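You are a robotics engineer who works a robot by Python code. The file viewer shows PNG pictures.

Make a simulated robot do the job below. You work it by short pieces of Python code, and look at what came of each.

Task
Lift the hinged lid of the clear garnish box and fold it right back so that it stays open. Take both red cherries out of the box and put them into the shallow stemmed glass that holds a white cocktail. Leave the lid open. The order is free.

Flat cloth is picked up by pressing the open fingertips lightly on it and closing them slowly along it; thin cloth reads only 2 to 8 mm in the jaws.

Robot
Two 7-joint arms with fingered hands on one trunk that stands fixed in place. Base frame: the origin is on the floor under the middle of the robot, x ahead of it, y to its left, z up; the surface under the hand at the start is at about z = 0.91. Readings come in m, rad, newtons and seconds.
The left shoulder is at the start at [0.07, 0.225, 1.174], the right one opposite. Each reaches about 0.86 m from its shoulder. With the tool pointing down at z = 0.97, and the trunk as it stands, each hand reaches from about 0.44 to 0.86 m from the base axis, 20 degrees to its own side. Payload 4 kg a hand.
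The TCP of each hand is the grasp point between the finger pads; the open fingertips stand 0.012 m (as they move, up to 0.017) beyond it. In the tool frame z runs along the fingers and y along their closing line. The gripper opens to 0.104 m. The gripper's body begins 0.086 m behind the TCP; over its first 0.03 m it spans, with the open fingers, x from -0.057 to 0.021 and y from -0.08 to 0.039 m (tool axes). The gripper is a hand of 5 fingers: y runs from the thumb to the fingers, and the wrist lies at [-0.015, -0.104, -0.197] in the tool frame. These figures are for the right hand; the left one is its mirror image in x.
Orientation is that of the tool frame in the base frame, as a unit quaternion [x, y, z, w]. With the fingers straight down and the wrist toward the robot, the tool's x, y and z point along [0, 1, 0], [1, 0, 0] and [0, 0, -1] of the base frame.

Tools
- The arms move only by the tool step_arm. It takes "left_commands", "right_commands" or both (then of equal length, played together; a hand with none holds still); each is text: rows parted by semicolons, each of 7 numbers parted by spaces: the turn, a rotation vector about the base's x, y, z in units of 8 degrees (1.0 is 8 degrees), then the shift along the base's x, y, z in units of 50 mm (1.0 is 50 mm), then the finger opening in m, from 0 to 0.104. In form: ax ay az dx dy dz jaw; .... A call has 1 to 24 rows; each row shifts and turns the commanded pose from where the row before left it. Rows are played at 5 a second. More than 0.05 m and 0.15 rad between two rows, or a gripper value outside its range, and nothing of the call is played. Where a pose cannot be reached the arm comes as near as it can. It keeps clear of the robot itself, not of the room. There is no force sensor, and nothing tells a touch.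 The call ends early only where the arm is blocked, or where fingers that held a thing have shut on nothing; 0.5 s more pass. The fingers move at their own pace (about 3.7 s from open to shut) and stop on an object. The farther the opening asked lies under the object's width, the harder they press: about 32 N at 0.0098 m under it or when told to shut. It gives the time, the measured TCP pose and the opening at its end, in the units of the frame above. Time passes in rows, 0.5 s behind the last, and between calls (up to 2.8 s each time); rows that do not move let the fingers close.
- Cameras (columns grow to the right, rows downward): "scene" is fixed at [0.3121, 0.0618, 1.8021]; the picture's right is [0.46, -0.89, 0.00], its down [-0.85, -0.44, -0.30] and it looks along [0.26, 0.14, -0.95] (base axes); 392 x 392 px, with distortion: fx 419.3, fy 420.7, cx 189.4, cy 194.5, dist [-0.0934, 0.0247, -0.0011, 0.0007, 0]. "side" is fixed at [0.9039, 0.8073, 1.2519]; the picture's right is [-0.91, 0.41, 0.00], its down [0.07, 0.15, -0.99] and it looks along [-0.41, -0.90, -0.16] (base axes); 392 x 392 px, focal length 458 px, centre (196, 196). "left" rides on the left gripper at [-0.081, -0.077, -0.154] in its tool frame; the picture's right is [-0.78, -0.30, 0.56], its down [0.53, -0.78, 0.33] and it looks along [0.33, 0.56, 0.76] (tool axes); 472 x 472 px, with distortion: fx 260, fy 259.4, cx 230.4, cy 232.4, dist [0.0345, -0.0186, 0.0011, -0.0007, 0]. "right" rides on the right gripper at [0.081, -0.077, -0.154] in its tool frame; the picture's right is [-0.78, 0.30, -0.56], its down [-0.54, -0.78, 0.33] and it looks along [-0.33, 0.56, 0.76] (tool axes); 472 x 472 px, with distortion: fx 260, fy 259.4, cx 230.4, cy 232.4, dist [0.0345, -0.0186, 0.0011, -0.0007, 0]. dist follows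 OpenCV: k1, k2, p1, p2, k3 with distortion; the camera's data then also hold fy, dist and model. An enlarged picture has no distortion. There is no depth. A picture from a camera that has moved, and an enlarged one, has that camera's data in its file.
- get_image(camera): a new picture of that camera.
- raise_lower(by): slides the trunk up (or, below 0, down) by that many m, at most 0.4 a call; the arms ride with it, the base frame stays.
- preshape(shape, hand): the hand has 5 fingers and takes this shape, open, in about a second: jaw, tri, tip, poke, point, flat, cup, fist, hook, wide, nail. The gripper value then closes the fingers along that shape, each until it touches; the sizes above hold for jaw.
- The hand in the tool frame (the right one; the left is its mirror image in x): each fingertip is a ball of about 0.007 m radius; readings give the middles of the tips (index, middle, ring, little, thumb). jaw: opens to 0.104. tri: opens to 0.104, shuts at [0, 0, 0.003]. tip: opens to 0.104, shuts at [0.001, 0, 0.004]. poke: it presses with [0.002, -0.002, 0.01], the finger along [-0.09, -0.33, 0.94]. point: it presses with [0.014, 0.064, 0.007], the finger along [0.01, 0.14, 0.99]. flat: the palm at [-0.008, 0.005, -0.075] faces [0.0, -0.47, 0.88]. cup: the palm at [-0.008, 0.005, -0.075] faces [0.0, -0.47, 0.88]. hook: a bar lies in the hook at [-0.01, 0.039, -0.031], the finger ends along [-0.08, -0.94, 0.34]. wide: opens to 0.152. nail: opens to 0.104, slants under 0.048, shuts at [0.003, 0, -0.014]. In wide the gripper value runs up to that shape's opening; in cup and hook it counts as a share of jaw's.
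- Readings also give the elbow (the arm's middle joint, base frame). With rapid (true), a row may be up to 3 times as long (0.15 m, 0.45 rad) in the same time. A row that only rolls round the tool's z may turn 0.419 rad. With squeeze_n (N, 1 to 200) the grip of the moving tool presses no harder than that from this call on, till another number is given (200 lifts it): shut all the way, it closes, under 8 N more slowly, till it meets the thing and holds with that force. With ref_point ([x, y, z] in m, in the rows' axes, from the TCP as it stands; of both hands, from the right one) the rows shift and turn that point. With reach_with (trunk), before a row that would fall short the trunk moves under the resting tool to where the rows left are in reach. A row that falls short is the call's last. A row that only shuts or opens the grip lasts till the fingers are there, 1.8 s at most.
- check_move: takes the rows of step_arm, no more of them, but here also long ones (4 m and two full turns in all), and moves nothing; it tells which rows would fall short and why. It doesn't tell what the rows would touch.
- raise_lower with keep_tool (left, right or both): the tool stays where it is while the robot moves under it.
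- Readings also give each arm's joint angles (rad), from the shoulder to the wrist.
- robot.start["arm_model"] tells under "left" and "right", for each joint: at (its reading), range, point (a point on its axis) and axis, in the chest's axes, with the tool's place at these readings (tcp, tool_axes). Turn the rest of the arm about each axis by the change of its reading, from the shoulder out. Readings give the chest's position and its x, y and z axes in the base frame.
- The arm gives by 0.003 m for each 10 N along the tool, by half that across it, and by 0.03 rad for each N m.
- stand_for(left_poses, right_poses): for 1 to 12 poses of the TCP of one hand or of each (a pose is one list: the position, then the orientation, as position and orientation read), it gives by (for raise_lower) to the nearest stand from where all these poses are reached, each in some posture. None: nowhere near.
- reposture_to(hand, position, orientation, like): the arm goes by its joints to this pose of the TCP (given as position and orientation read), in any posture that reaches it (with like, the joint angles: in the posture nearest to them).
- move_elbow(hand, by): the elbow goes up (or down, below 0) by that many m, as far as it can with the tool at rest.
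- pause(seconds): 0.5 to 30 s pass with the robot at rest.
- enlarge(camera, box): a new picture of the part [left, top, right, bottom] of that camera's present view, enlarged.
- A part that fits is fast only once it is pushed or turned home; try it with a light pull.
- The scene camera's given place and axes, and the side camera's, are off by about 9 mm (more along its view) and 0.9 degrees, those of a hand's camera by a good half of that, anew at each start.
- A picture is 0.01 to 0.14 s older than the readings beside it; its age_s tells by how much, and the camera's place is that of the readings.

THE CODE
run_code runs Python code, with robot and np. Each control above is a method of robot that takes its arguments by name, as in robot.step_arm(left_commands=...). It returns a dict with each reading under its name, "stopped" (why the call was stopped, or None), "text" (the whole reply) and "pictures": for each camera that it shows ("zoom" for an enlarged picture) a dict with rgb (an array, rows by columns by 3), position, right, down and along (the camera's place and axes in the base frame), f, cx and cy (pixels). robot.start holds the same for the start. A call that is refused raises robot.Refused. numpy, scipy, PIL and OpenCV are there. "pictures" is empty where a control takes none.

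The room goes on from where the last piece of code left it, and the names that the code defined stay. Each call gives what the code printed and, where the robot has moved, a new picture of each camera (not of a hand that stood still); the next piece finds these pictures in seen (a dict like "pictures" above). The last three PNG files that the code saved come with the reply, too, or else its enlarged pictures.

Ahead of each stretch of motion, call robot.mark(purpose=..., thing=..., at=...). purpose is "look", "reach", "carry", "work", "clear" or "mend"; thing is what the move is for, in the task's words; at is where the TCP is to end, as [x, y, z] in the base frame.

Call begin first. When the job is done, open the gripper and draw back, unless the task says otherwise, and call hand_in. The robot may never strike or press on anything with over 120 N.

Request:
begin()

```text
The code runs in /workdir/runs/start0.
time: 0.0
left_position: [0.4872, 0.3693, 1.2336]
left_orientation: [0.707, 0.707, 0.0, 0.0]
left_gripper_width: 0.1035
left_shape: jaw
left_fingertips: [[-0.0062, 0.058, 0.0029], [0.0109, 0.0588, 0.0039], [0.0286, 0.0599, 0.0001], [0.0429, 0.0568, -0.0185], [-0.0004, -0.0593, 0.0014]]
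left_joint angles: [1.477, 1.018, -0.515, 1.78, 1.265, -2.011, 0.494]
left_elbow: [0.2519, 0.5006, 1.1755]
right_position: [0.5419, -0.0079, 1.2705]
right_orientation: [0.708, 0.706, 0.0, 0.0]
right_gripper_width: 0.1038
right_shape: jaw
right_fingertips: [[0.0068, 0.0573, 0.0028], [-0.011, 0.0598, 0.0036], [-0.0283, 0.0587, -0.0001], [-0.0437, 0.0572, -0.019], [0.0004, -0.0589, 0.0029]]
right_joint angles: [2.04, 0.248, -1.272, 1.417, -1.782, 1.794, -2.019]
right_elbow: [0.3567, -0.2823, 1.3266]
trunk travel left (down, up): [-0.669, 0.271]
chest position: [-0.0001, 0.0004, 1.1738]
chest axes: [[1.0, 0.0, -0.0002], [0.0, 1.0, -0.0002], [0.0002, 0.0002, 1.0]]
at 0 s; pictures: scene, right, left, side
```

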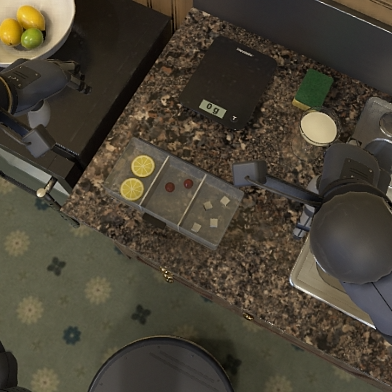

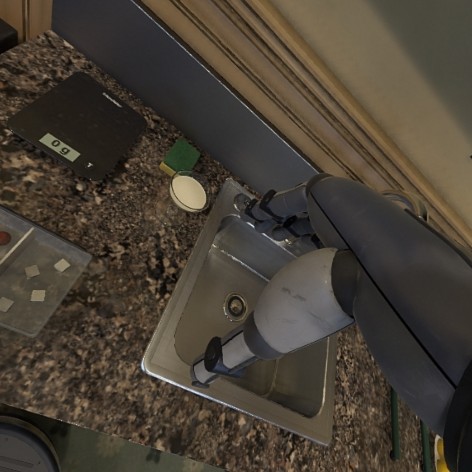

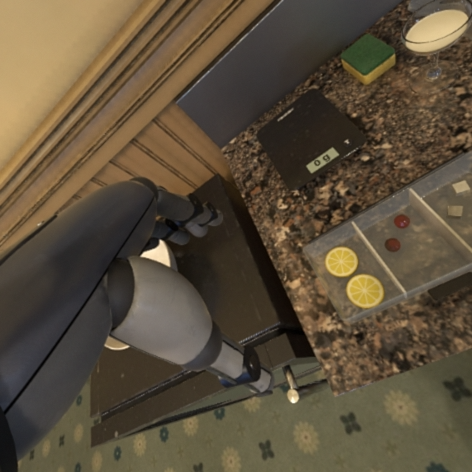

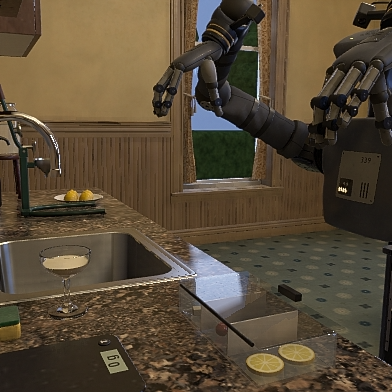

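```python
from PIL import Image
import json
print(robot.start.keys())
print(robot.start['arm_model'])
for k,p in robot.start['pictures'].items():
    print(k,{a:b for a,b in p.items() if a!='rgb'})
Z={}
def zoom(cam,box,name):
    r=robot.enlarge(camera=cam,box=box)
    p=r['pictures']['zoom']
    Z[name]=p
    Image.fromarray(p['rgb']).save(name+'.png')
    print(name,p['rgb'].shape,{a:b for a,b in p.items() if a!='rgb'})
    return p
zoom('scene',[95,115,255,275],'s_box')
zoom('side',[170,225,337,392],'d_box')
zoom('left',[282,140,472,330],'l_box')
```

```text
dict_keys(['stopped', 'text', 'time', 'left_position', 'left_orientation', 'left_gripper_width', 'left_shape', 'left_fingertips', 'left_joint angles', 'left_elbow', 'right_position', 'right_orientation', 'right_gripper_width', 'right_shape', 'right_fingertips', 'right_joint angles', 'right_elbow', 'trunk travel left (down, up)', 'chest position', 'chest axes', 'pictures', 'arm_model'])
{'left': {'at': [1.47672, 1.01788, -0.51557, 1.77936, 1.26571, -2.0101, 0.49463], 'range': [[-1.15192, 2.96706], [-0.40143, 2.56563], [-2.56563, 2.56563], [0.03491, 2.51327], [-2.86234, 2.86234], [-2.00713, 2.00713], [-3.00197, 3.00197]], 'point': [[0.0698, 0.1548, 0.0001], [0.0698, 0.2248, 0.0001], [0.1215, 0.3091, -0.0047], [0.2523, 0.5005, 0.0005], [0.3023, 0.4734, 0.0842], [0.3825, 0.3828, 0.2568], [0.4156, 0.3828, 0.2129]], 'axis': [[0.0, -1.0, -0.0002], [0.0937, -0.0002, 0.9956], [-0.5229, -0.851, 0.0491], [0.6909, -0.4568, -0.5604], [-0.3802, 0.4297, -0.819], [-0.379, -0.8801, -0.2859], [-0.6019, -0.0002, 0.7986]], 'slides': [False, False, False, False, False, False, False], 'tcp': [0.4869, 0.3679, 0.0596], 'tool_axes': [[-0.0001, 1.0, 0.0002], [1.0, 0.0001, 0.0001], [0.0001, 0.0002, -1.0]]}, 'right': {'at': [2.04081, 0.24714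, -1.27147, 1.41738, -1.78285, 1.7935, -2.0197], 'range': [[-1.15192, 2.96706], [-0.40143, 2.56563], [-2.56563, 2.56563], [0.03491, 2.51327], [-2.86234, 2.86234], [-2.00713, 2.00713], [-3.00197, 3.00197]], 'point': [[0.0698, -0.1552, 0.0001], [0.0698, -0.2252, 0.0], [0.1554, -0.2494, 0.0435], [0.3565, -0.2874, 0.1524], [0.3938, -0.2079, 0.2027], [0.4372, -0.0228, 0.2937], [0.4703, -0.0228, 0.2498]], 'axis': [[0.0, -1.0, -0.0002], [0.453, 0.0001, -0.8915], [0.8644, -0.2447, 0.4392], [-0.4972, -0.286, 0.8191], [0.206, 0.8782, 0.4317], [-0.7193, 0.435, -0.5416], [0.6015, 0.0, -0.7989]], 'slides': [False, False, False, False, False, False, False], 'tcp': [0.5416, -0.0078, 0.0965], 'tool_axes': [[0.0009, 1.0, 0.0007], [1.0, -0.0009, -0.0004], [-0.0004, 0.0007, -1.0]]}}
scene {'position': array([0.3121, 0.0618, 1.8021]), 'right': array([ 0.4621, -0.8868,  0.    ]), 'down': array([-0.8464, -0.4411, -0.2985]), 'along': array([ 0.2647,  0.138 , -0.9544]), 'f': 419.3, 'cx': 189.4, 'cy': 194.5, 'fy': 420.7, 'dist': array([-0.0934,  0.0247, -0.0011,  0.0007,  0.    ]), 'model': 'radial', 'age_s': 0.107}
right {'position': array([0.4659, 0.0746, 1.4257]), 'right': array([ 0.2964, -0.7759,  0.557 ]), 'down': array([-0.7774, -0.5347, -0.3313]), 'along': array([ 0.5548, -0.3348, -0.7616]), 'f': 260.0, 'cx': 230.4, 'cy': 232.4, 'fy': 259.4, 'dist': array([ 0.0345, -0.0186,  0.0011, -0.0007,  0.    ]), 'model': 'radial', 'age_s': 0.046}
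left {'position': array([0.4111, 0.2859, 1.3866]), 'right': array([-0.2978, -0.776 , -0.5561]), 'down': array([-0.7765,  0.5357, -0.3317]), 'along': array([ 0.5553,  0.333 , -0.762 ]), 'f': 260.0, 'cx': 230.4, 'cy': 232.4, 'fy': 259.4, 'dist': array([ 0.0345, -0.0186,  0.0011, -0.0007,  0.    ]), 'model': 'radial', 'age_s': 0.025}
side {'position': array([0.9039, 0.8073, 1.2519]), 'right': array([-0.9104,  0.4138,  0.    ]), 'down': array([ 0.0668,  0.147 , -0.9869]), 'along': array([-0.4084, -0.8984, -0.1615]), 'f': 458.3, 'cx': 196.0, 'cy': 196.0, 'age_s': 0.072}
s_box (392, 392, 3) {'position': array([0.3121, 0.0618, 1.8021]), 'right': array([ 0.4621, -0.8868,  0.    ]), 'down': array([-0.8464, -0.4411, -0.2985]), 'along': array([ 0.2647,  0.138 , -0.9544]), 'f': 1019.3, 'cx': 231.6, 'cy': 194.5, 'age_s': 0.107}
d_box (392, 392, 3) {'position': array([0.9039, 0.8073, 1.2519]), 'right': array([-0.9104,  0.4138,  0.    ]), 'down': array([ 0.0668,  0.147 , -0.9869]), 'along': array([-0.4084, -0.8984, -0.1615]), 'f': 1075.7, 'cx': 61.0, 'cy': -68.1, 'age_s': 0.072}
l_box (472, 472, 3) {'position': array([0.4111, 0.2859, 1.3866]), 'right': array([-0.2978, -0.776 , -0.5561]), 'down': array([-0.7765,  0.5357, -0.3317]), 'along': array([ 0.5553,  0.333 , -0.762 ]), 'f': 647.7, 'cx': -125.0, 'cy': 229.8, 'age_s': 0.025}
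at 0 s; pictures: s_box.png, d_box.png, l_box.png
```

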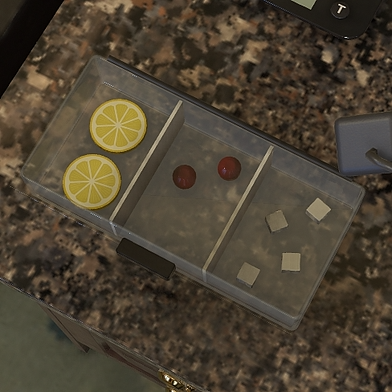

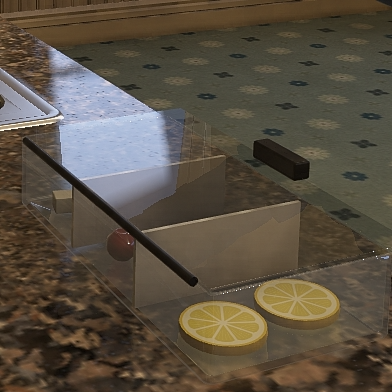

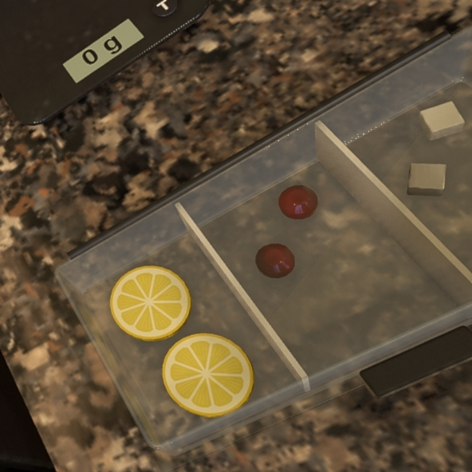

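```python
def zoom(cam,box,name,s=2):
    r=robot.enlarge(camera=cam,box=box)
    p=dict(r['pictures']['zoom'])
    im=Image.fromarray(p['rgb'])
    im=im.resize((im.width*s,im.height*s),Image.BICUBIC)
    p['rgb']=np.array(im); p['f']*=s; p['cx']=(p['cx'])*s; p['cy']=(p['cy'])*s
    Z[name]=p
    im.save(name+'.png')
    return p
zoom('scene',[95,115,255,275],'s_box')
zoom('side',[170,225,337,392],'d_box')
zoom('left',[282,140,472,330],'l_box')
```

```text
at 0 s; pictures: s_box.png, d_box.png, l_box.png
```

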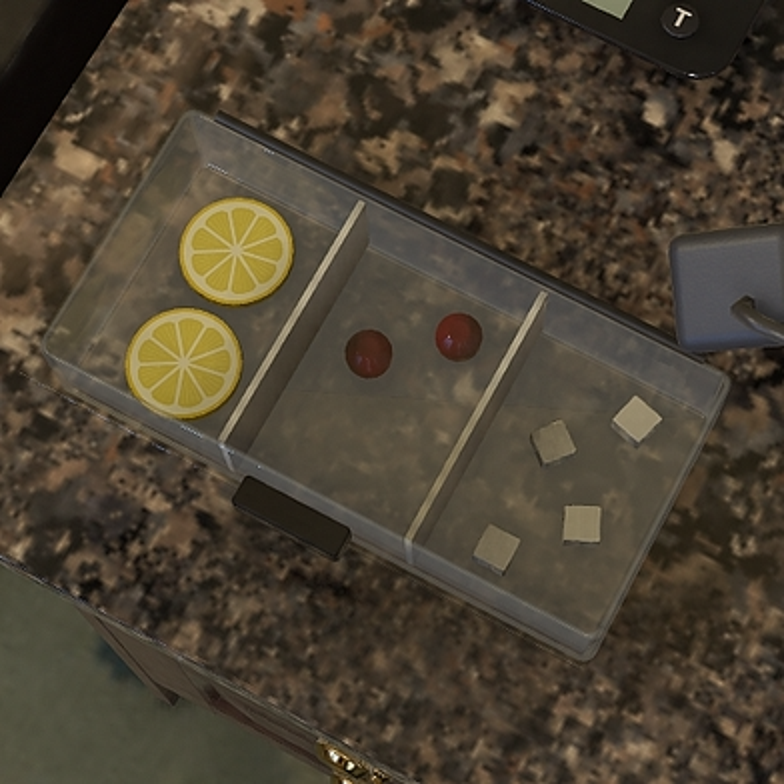

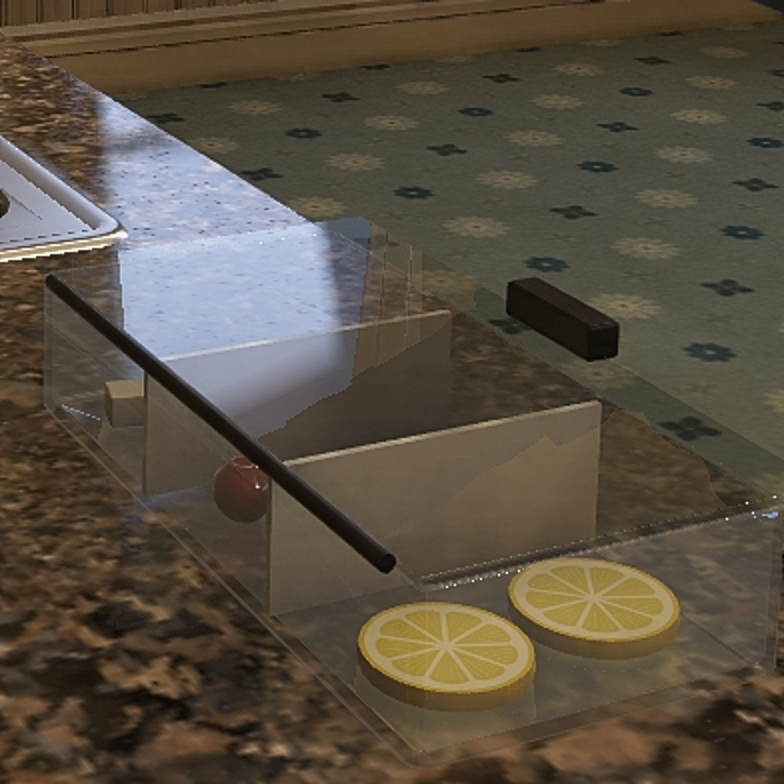

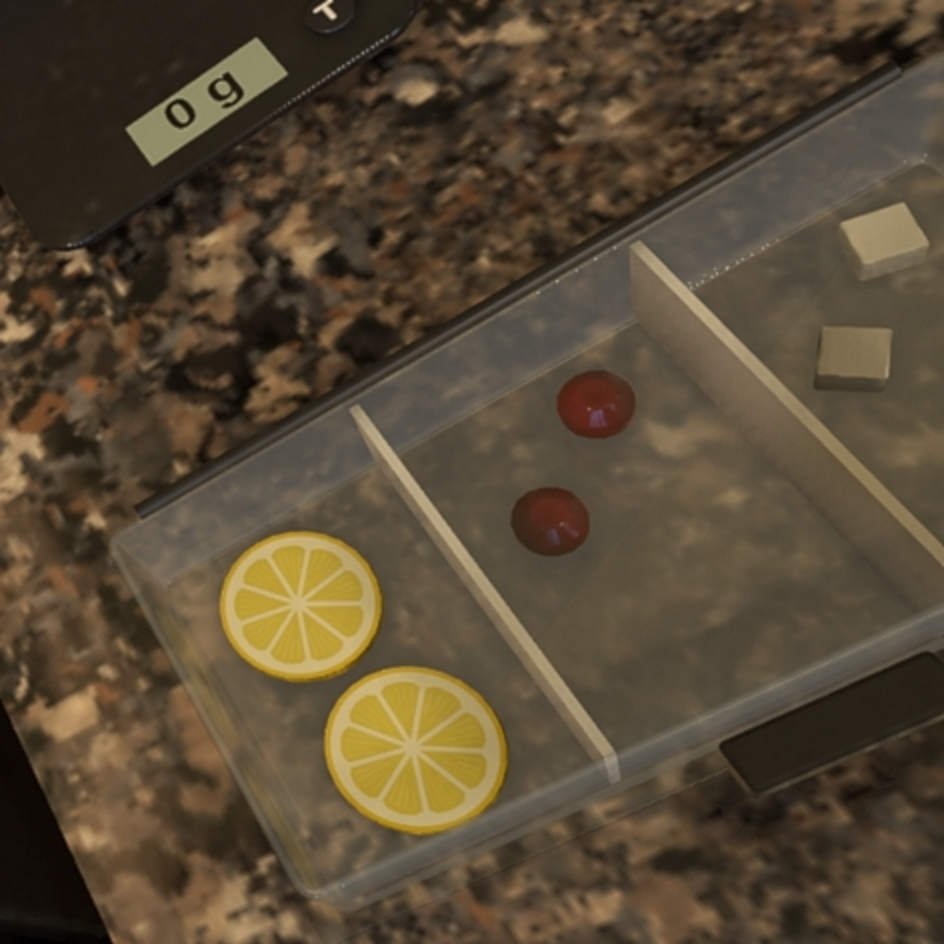

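```python
zoom('scene',[120,185,186,251],'s_tab')
zoom('side',[255,260,345,350],'d_tab')
zoom('right',[0,190,160,350],'r_box')
```

```text
at 0 s; pictures: s_tab.png, d_tab.png, r_box.png
```

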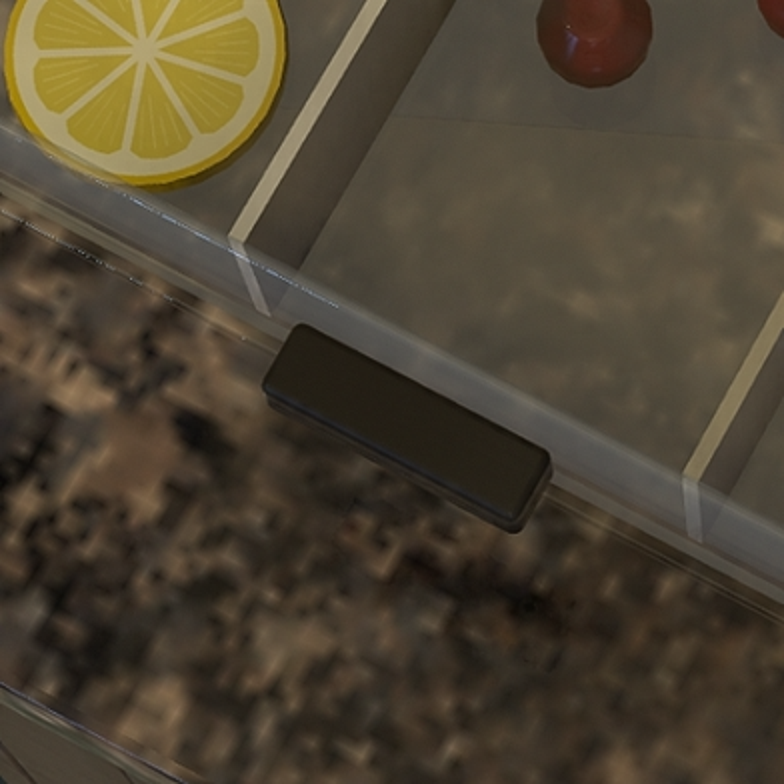

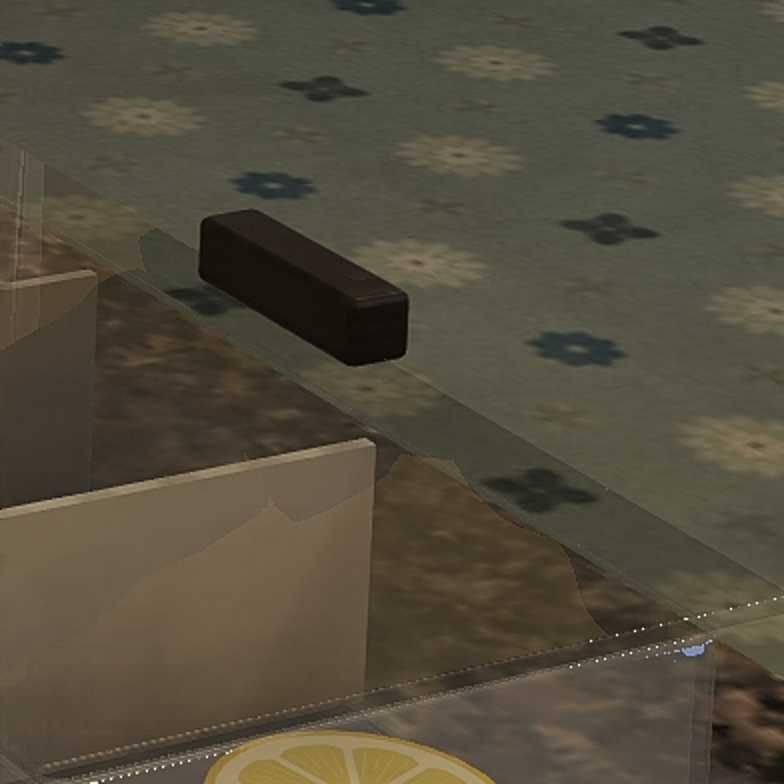

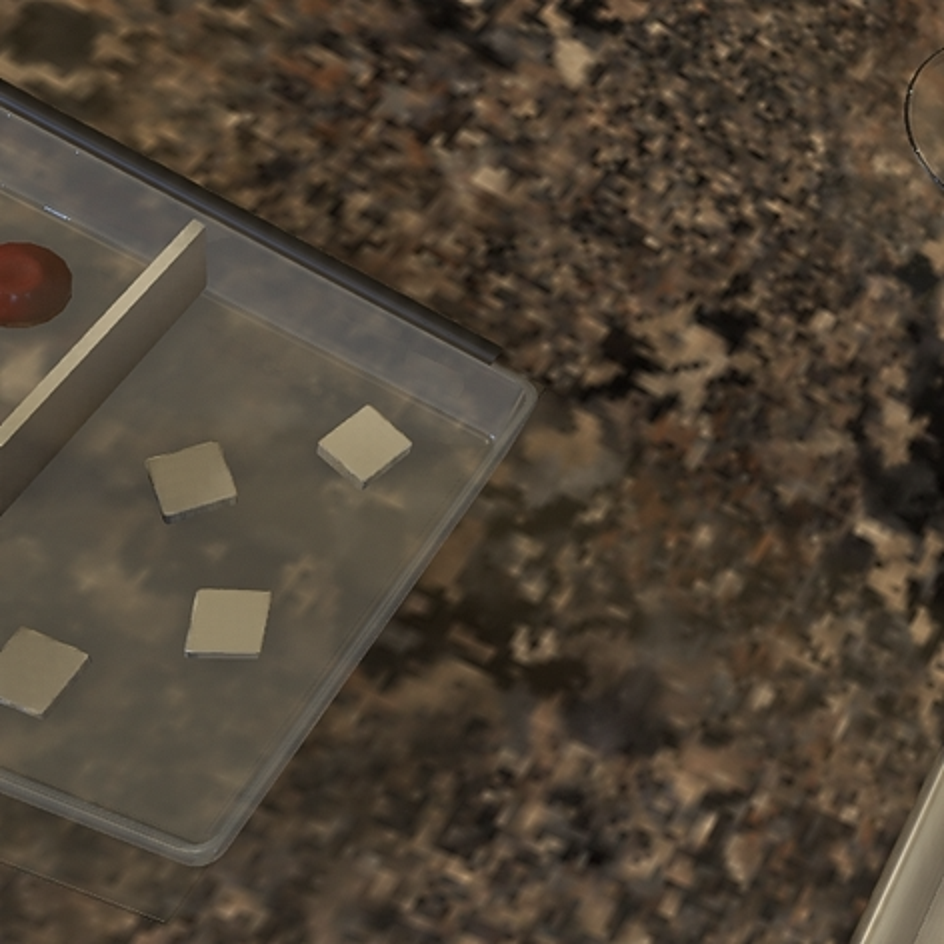

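```python
zoom('scene',[280,90,360,170],'s_gl')
zoom('side',[20,235,110,325],'d_gl')
zoom('right',[150,150,230,230],'r_gl')
```

```text
at 0 s; pictures: s_gl.png, d_gl.png, r_gl.png
```

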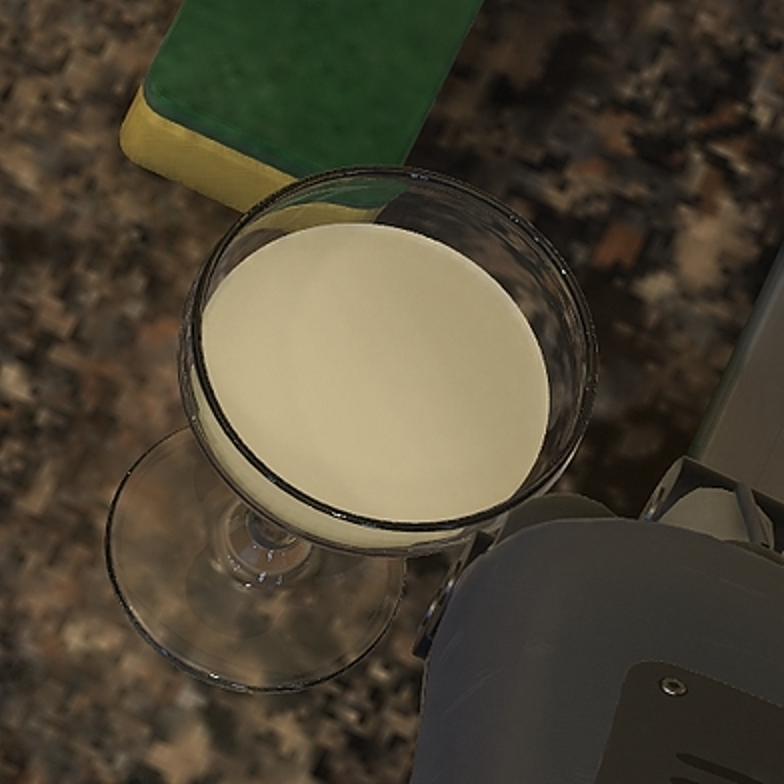

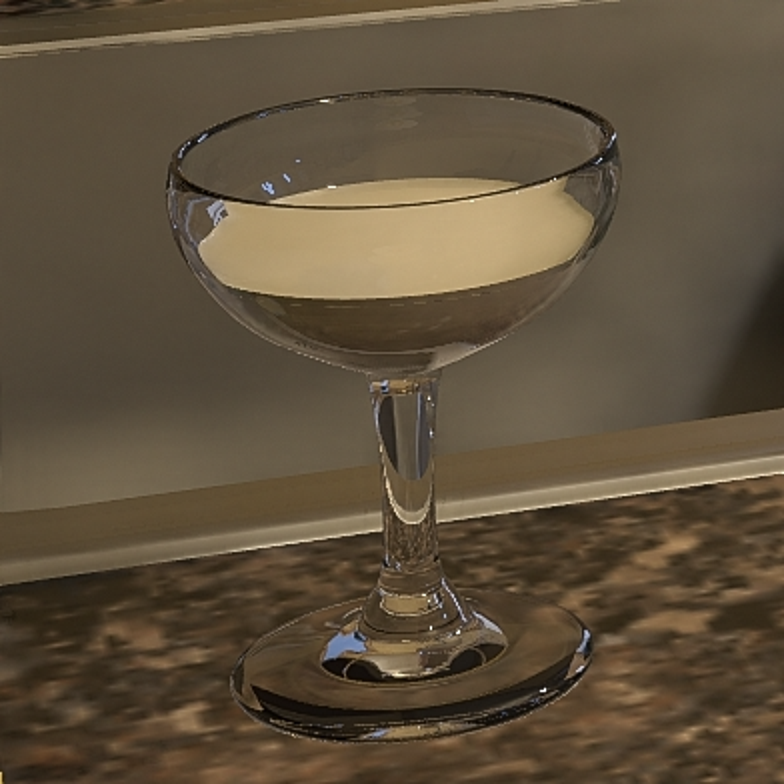

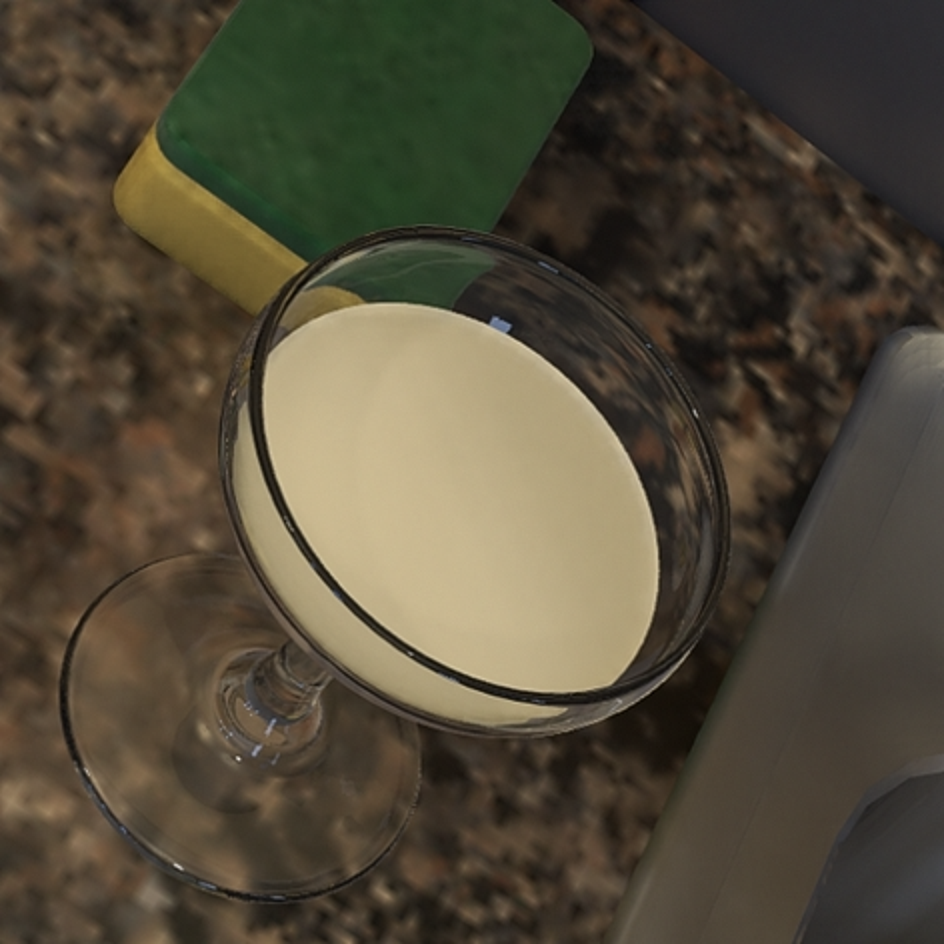

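```python
from scipy.spatial.transform import Rotation as Rot
from scipy.optimize import least_squares
np.set_printoptions(precision=4,suppress=True,linewidth=150)
CAM={'s':'scene','d':'side','l':'left','r':'right'}
corr={c:np.zeros(6) for c in 'sdlr'}
def campose(name,cr=None):
    p=Z[name]; c=(cr or corr)[name[0]]
    R=np.stack([p['right'],p['down'],p['along']],1)
    u,_,vt=np.linalg.svd(R); R=u@vt
    return p['position']+R@c[:3], R@Rot.from_rotvec(c[3:]).as_matrix()
def proj(name,X,cr=None):
    o,R=campose(name,cr); p=Z[name]
    q=(np.asarray(X)-o)@R
    return np.stack([p['cx']+p['f']*q[...,0]/q[...,2],p['cy']+p['f']*q[...,1]/q[...,2]],-1)
def ray(name,uv,cr=None):
    o,R=campose(name,cr); p=Z[name]
    d=R@np.array([(uv[0]-p['cx'])/p['f'],(uv[1]-p['cy'])/p['f'],1]); return o,d/np.linalg.norm(d)
def tri(obs,cr=None):
    A=np.zeros((3,3));b=np.zeros(3)
    for n,uv in obs.items():
        o,d=ray(n,uv,cr); M=np.eye(3)-np.outer(d,d); A+=M;b+=M@o
    X=np.linalg.solve(A,b)
    return X,[round(1000*np.linalg.norm(np.cross(X-ray(n,uv,cr)[0],ray(n,uv,cr)[1])),1) for n,uv in obs.items()]
def onz(n,uv,z):
    o,d=ray(n,uv); return o+d*(z-o[2])/d[2]
OBS={
'd1far':dict(s_box=(361,203),l_box=(357,407)),
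'd1near':dict(s_box=(223,441),d_box=(599,403),l_box=(609,758)),
'd2far':dict(s_box=(544,294),l_box=(636,245),r_box=(198,222)),
'd2near':dict(s_box=(410,538),d_box=(450,311)),
'hL':dict(s_box=(219,117),d_box=(390,566),l_box=(138,513)),
'hR':dict(d_box=(50,279),l_box=(900,68),r_box=(497,356)),
'lem1':dict(s_box=(236,250),d_box=(446,646),l_box=(299,604)),
'lem2':dict(s_box=(184,362),d_box=(594,598),l_box=(414,748)),
'ch1':dict(s_box=(369,353),l_box=(550,521)),
'ch2':dict(s_box=(458,337),l_box=(596,404),d_box=(243,489)),
'su1':dict(s_box=(637,418),r_box=(365,441),l_box=(885,235)),
'su2':dict(s_box=(553,441),r_box=(191,478),l_box=(854,352)),
'su3':dict(s_box=(582,523),r_box=(228,621)),
'su4':dict(s_box=(496,548),r_box=(37,671)),
'rim':dict(s_gl=(394,348),d_gl=(394,148),r_gl=(489,464)),
'foot':dict(s_gl=(256,556),d_gl=(412,664),r_gl=(241,727)),
'tabtop':dict(s_tab=(407,421),d_tab=(303,255)),
}
for k,o in OBS.items(): print(k,*tri(o))
def ba(OBS):
    keys=list(OBS); X0=np.array([tri(OBS[k])[0] for k in keys])
    def res(v):
        cr={c:v[6*i:6*i+6] for i,c in enumerate('sdlr')}
        X=v[24:].reshape(-1,3); r=[]
        for c in 'sdlr':
            s=1 if c in 'sd' else .55
            r+=list(cr[c][:3]/(np.array([.004,.004,.007])*s))+list(cr[c][3:]/(np.radians(.52)*s))
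        for k,x in zip(keys,X):
            for n,uv in OBS[k].items():
                dist=np.linalg.norm(x-Z[n]['position'])
                r+=list((proj(n,x,cr)-uv)/Z[n]['f']*dist/0.0007)
        return np.array(r)
    s=least_squares(res,np.r_[np.zeros(24),X0.ravel()],loss='soft_l1',f_scale=2.5)
    return {c:s.x[6*i:6*i+6] for i,c in enumerate('sdlr')}
corr=ba(OBS); print(corr)
P={}
for k,o in OBS.items():
    P[k],e=tri(o); print(k,P[k],e)
```

```text
d1far [0.6012 0.2639 0.9594] [np.float64(0.7), np.float64(0.7)]
d1near [0.4777 0.263  0.9606] [np.float64(1.2), np.float64(5.2), np.float64(4.2)]
d2far [0.6015 0.1738 0.9604] [np.float64(1.7), np.float64(2.0), np.float64(3.2)]
d2near [0.4789 0.1712 0.9611] [np.float64(2.9), np.float64(2.9)]
hL [0.607  0.3388 0.9663] [np.float64(0.4), np.float64(3.2), np.float64(2.9)]
hR [0.6068 0.0971 0.967 ] [np.float64(3.8), np.float64(4.4), np.float64(2.1)]
lem1 [0.5687 0.3127 0.9203] [np.float64(1.3), np.float64(4.9), np.float64(3.7)]
lem2 [0.5102 0.3066 0.9199] [np.float64(1.6), np.float64(5.4), np.float64(3.9)]
ch1 [0.5517 0.2355 0.9185] [np.float64(0.9), np.float64(0.9)]
ch2 [0.5784 0.2017 0.9228] [np.float64(1.7), np.float64(3.2), np.float64(4.9)]
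su1 [0.581  0.1144 0.9207] [np.float64(1.1), np.float64(3.0), np.float64(2.2)]
su2 [0.5534 0.1429 0.922 ] [np.float64(0.9), np.float64(2.2), np.float64(1.6)]
su3 [0.5294 0.1157 0.9062] [np.float64(1.2), np.float64(1.2)]
su4 [0.5014 0.1445 0.9056] [np.float64(0.8), np.float64(0.8)]
rim [0.7897 0.0051 1.0242] [np.float64(3.7), np.float64(1.7), np.float64(3.4)]
foot [0.7902 0.0045 0.914 ] [np.float64(3.8), np.float64(2.5), np.float64(2.9)]
tabtop [0.4617 0.2167 0.9778] [np.float64(3.5), np.float64(3.5)]
{'s': array([-0.0011, -0.0007,  0.0035,  0.0006,  0.0002, -0.0075]), 'd': array([ 0.0008, -0.0016, -0.0054,  0.0007,  0.0049, -0.0072]), 'l': array([-0.0002, -0.0013,  0.001 ,  0.0002,  0.0001, -0.0048]), 'r': array([-0.0003,  0.0015, -0.0005, -0.0032,  0.0003,  0.003 ])}
d1far [0.5987 0.2635 0.9688] [np.float64(0.1), np.float64(0.1)]
d1near [0.4766 0.2641 0.9637] [np.float64(0.4), np.float64(0.1), np.float64(0.5)]
d2far [0.6006 0.1738 0.9643] [np.float64(0.6), np.float64(0.1), np.float64(0.6)]
d2near [0.4765 0.1737 0.9641] [np.float64(0.5), np.float64(0.5)]
hL [0.6052 0.3396 0.9686] [np.float64(0.4), np.float64(0.7), np.float64(0.6)]
hR [0.6046 0.098  0.9695] [np.float64(0.2), np.float64(0.4), np.float64(0.3)]
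lem1 [0.5671 0.3137 0.9227] [np.float64(0.4), np.float64(0.3), np.float64(0.2)]
lem2 [0.5088 0.3075 0.9225] [np.float64(0.4), np.float64(0.2), np.float64(0.3)]
ch1 [0.5509 0.2353 0.9265] [np.float64(0.1), np.float64(0.1)]
ch2 [0.5771 0.2034 0.9261] [np.float64(0.5), np.float64(0.2), np.float64(0.4)]
su1 [0.5802 0.1149 0.9261] [np.float64(0.1), np.float64(0.0), np.float64(0.1)]
su2 [0.5528 0.143  0.9274] [np.float64(0.1), np.float64(0.5), np.float64(0.5)]
su3 [0.5245 0.1145 0.9313] [np.float64(0.0), np.float64(0.0)]
su4 [0.4986 0.1429 0.9232] [np.float64(0.4), np.float64(0.4)]
rim [0.7873 0.0067 1.0253] [np.float64(0.4), np.float64(0.1), np.float64(0.4)]
foot [0.7876 0.0062 0.9149] [np.float64(0.2), np.float64(0.1), np.float64(0.1)]
tabtop [0.4592 0.2188 0.9807] [np.float64(0.1), np.float64(0.1)]
at 0 s; pictures: none, as the robot has not moved
```

```python
from PIL import ImageDraw
print('tab corners top')
for a,b in [((298,323),(347,302)),((262,387),(408,293)),((553,453),(201,219)),((514,519),(256,209))]:
    print(tri(dict(s_tab=a,d_tab=b)), onz('s_tab',a,.9807))
def onplane(n,uv,ax,val):
    o,d=ray(n,uv); return o+d*(val-o[ax])/d[ax]
for uv in [(347,304),(408,295),(347,365),(408,356)]: print(uv,onplane('d_tab',uv,1,.244))
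print('lid corner', onz('r_box',(165,921),.969), onz('r_box',(540,388),.969), 'box',onz('r_box',(205,855),.966))
print('lid edge', onz('s_tab',(0,209),.969),onz('s_tab',(245,339),.969),onz('l_box',(720,770),.969),onz('l_box',(560,835),.969))
print('box corner', onz('s_box',(192,110),.967),onz('s_box',(40,347),.967),onz('s_box',(730,375),.967))
print('box foot',onplane('d_box',(420,765),1,.355),onplane('d_box',(420,585),1,.355))
print('scale',[onz('l_box',uv,.925) for uv in [(60,245),(410,20)]], onz('s_box',(700,78),.925))
def overlay(n,lines,fn):
    im=Image.fromarray(Z[n]['rgb']).copy(); d=ImageDraw.Draw(im)
    for L in lines:
        uv=proj(n,np.array(L)); d.line([tuple(x) for x in uv],fill=(0,255,0),width=1)
    im.save(fn)
def boxl(a,b):
    L=[]
    for z in (a[2],b[2]): L.append([[a[0],a[1],z],[b[0],a[1],z],[b[0],b[1],z],[a[0],b[1],z],[a[0],a[1],z]])
    for x in (a[0],b[0]):
        for y in (a[1],b[1]): L.append([[x,y,a[2]],[x,y,b[2]]])
    return L
zoom('side',[290,300,356,366],'d_corner')
zoom('side',[222,320,288,386],'d_hinge')
zoom('left',[392,240,472,320],'l_tab')
```

```text
tab corners top
(array([0.4661, 0.2431, 0.981 ]), [np.float64(0.9), np.float64(0.9)]) [0.4654 0.2438 0.9807]
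(array([0.453 , 0.2433, 0.9809]), [np.float64(0.4), np.float64(0.4)]) [0.4527 0.2436 0.9807]
(array([0.4658, 0.1944, 0.9806]), [np.float64(0.1), np.float64(0.1)]) [0.4658 0.1943 0.9807]
(array([0.4528, 0.1946, 0.9808]), [np.float64(0.0), np.float64(0.0)]) [0.4527 0.1946 0.9807]
(347, 304) [0.4679 0.244  0.9813]
(408, 295) [0.454  0.244  0.9809]
(347, 365) [0.4672 0.244  0.9694]
(408, 356) [0.4534 0.244  0.9689]
lid corner [0.4603 0.0845 0.969 ] [0.6028 0.0845 0.969 ] box [0.4746 0.0857 0.966 ]
lid edge [0.461  0.3025 0.969 ] [0.4608 0.253  0.969 ] [0.4621 0.245  0.969 ] [0.4633 0.2858 0.969 ]
box corner [0.6031 0.3521 0.967 ] [0.4758 0.3536 0.967 ] [0.6037 0.0859 0.967 ]
box foot [0.6026 0.355  0.9168] [0.6045 0.355  0.97  ]
scale [array([0.7502, 0.3178, 0.925 ]), array([0.7445, 0.1646, 0.925 ])] [0.7445 0.1634 0.925 ]
at 0 s; pictures: d_corner.png, d_hinge.png, l_tab.png
```

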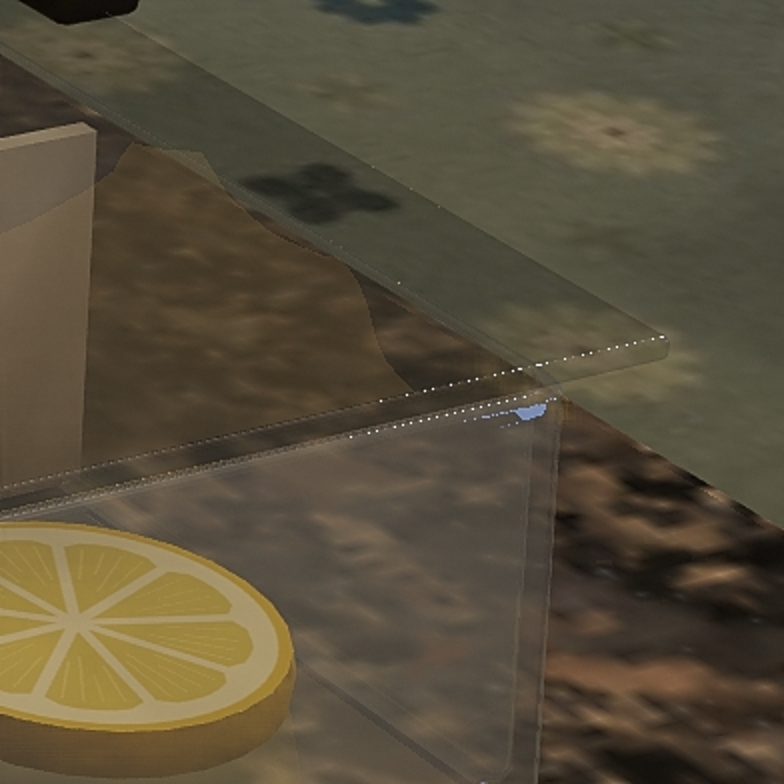

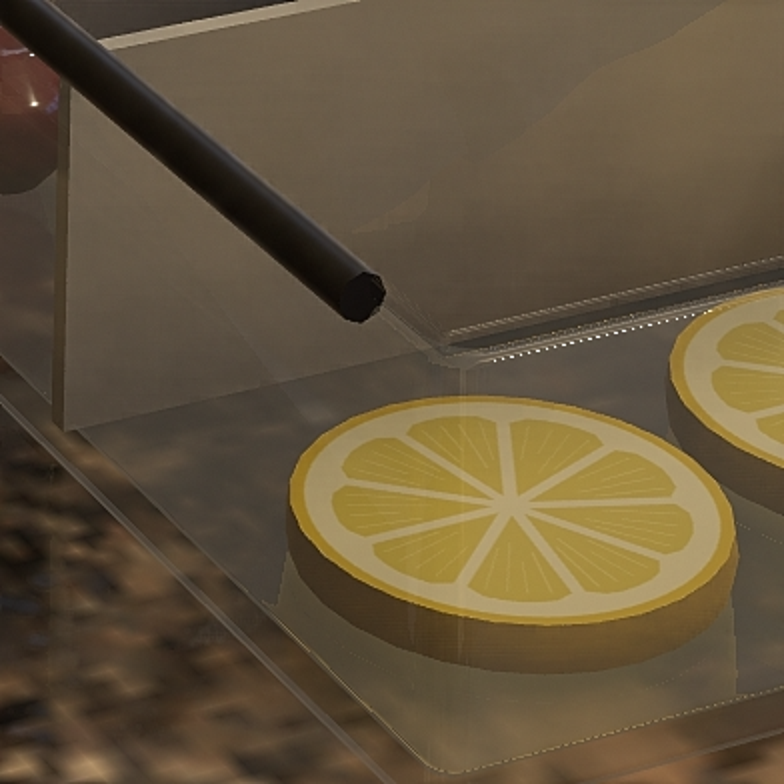

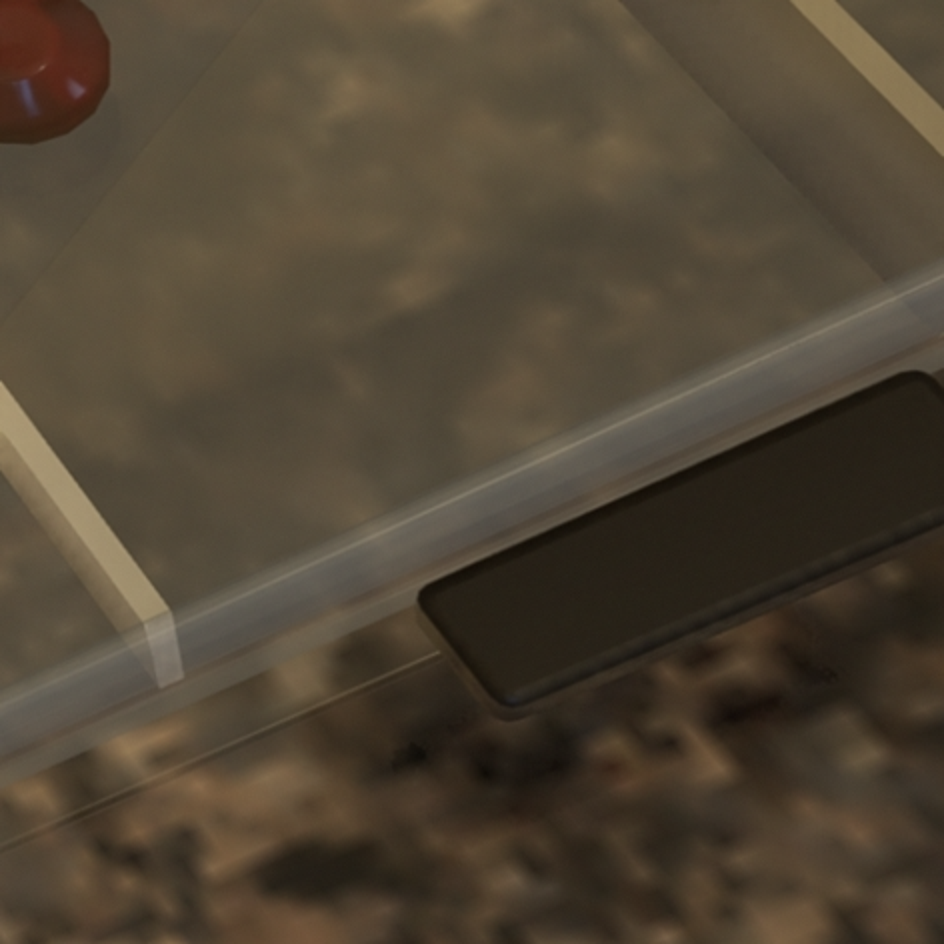

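```python
zoom('side',[135,10,255,130],'d_rh')
zoom('side',[272,30,392,150],'d_lh')
zoom('scene',[0,40,130,170],'s_lh')
R0=np.array([[0,1,0],[1,0,0],[0,0,-1.]]).T
def Rz(a): return Rot.from_euler('z',a,degrees=True).as_matrix()
def Ry(a): return Rot.from_euler('y',a,degrees=True).as_matrix()
def Rx(a): return Rot.from_euler('x',a,degrees=True).as_matrix()
def pose(p,R): return [float(x) for x in list(p)+list(Rot.from_matrix(R).as_quat())]
for h in ('left','right'):
    for yaw in (-90,-45,0,45,90):
        out=[]
        for p in ([.46,.219,.98],[.66,.219,1.11],[.577,.203,.93],[.787,.006,1.04]):
            r=robot.stand_for(**{h+'_poses':[pose(p,Rz(yaw)@R0)]})
            out.append(r.get('by'))
        print(h,yaw,out)
print(r)
```

```text
left -90 [0.0, None, 0.0, None]
left -45 [0.0, 0.1, 0.0, None]
left 0 [0.0, 0.0, 0.0, None]
left 45 [0.0, 0.1, 0.0, None]
left 90 [0.0, 0.1, 0.0, None]
right -90 [None, None, None, None]
right -45 [None, None, None, None]
right 0 [0.0, None, 0.0, None]
right 45 [0.0, None, 0.0, None]
right 90 [0.0, None, None, None]
{'stopped': None, 'text': 'by: None', 'by': None, 'pictures': {}}
at 0 s; pictures: scene, side, d_rh.png, d_lh.png, s_lh.png
```

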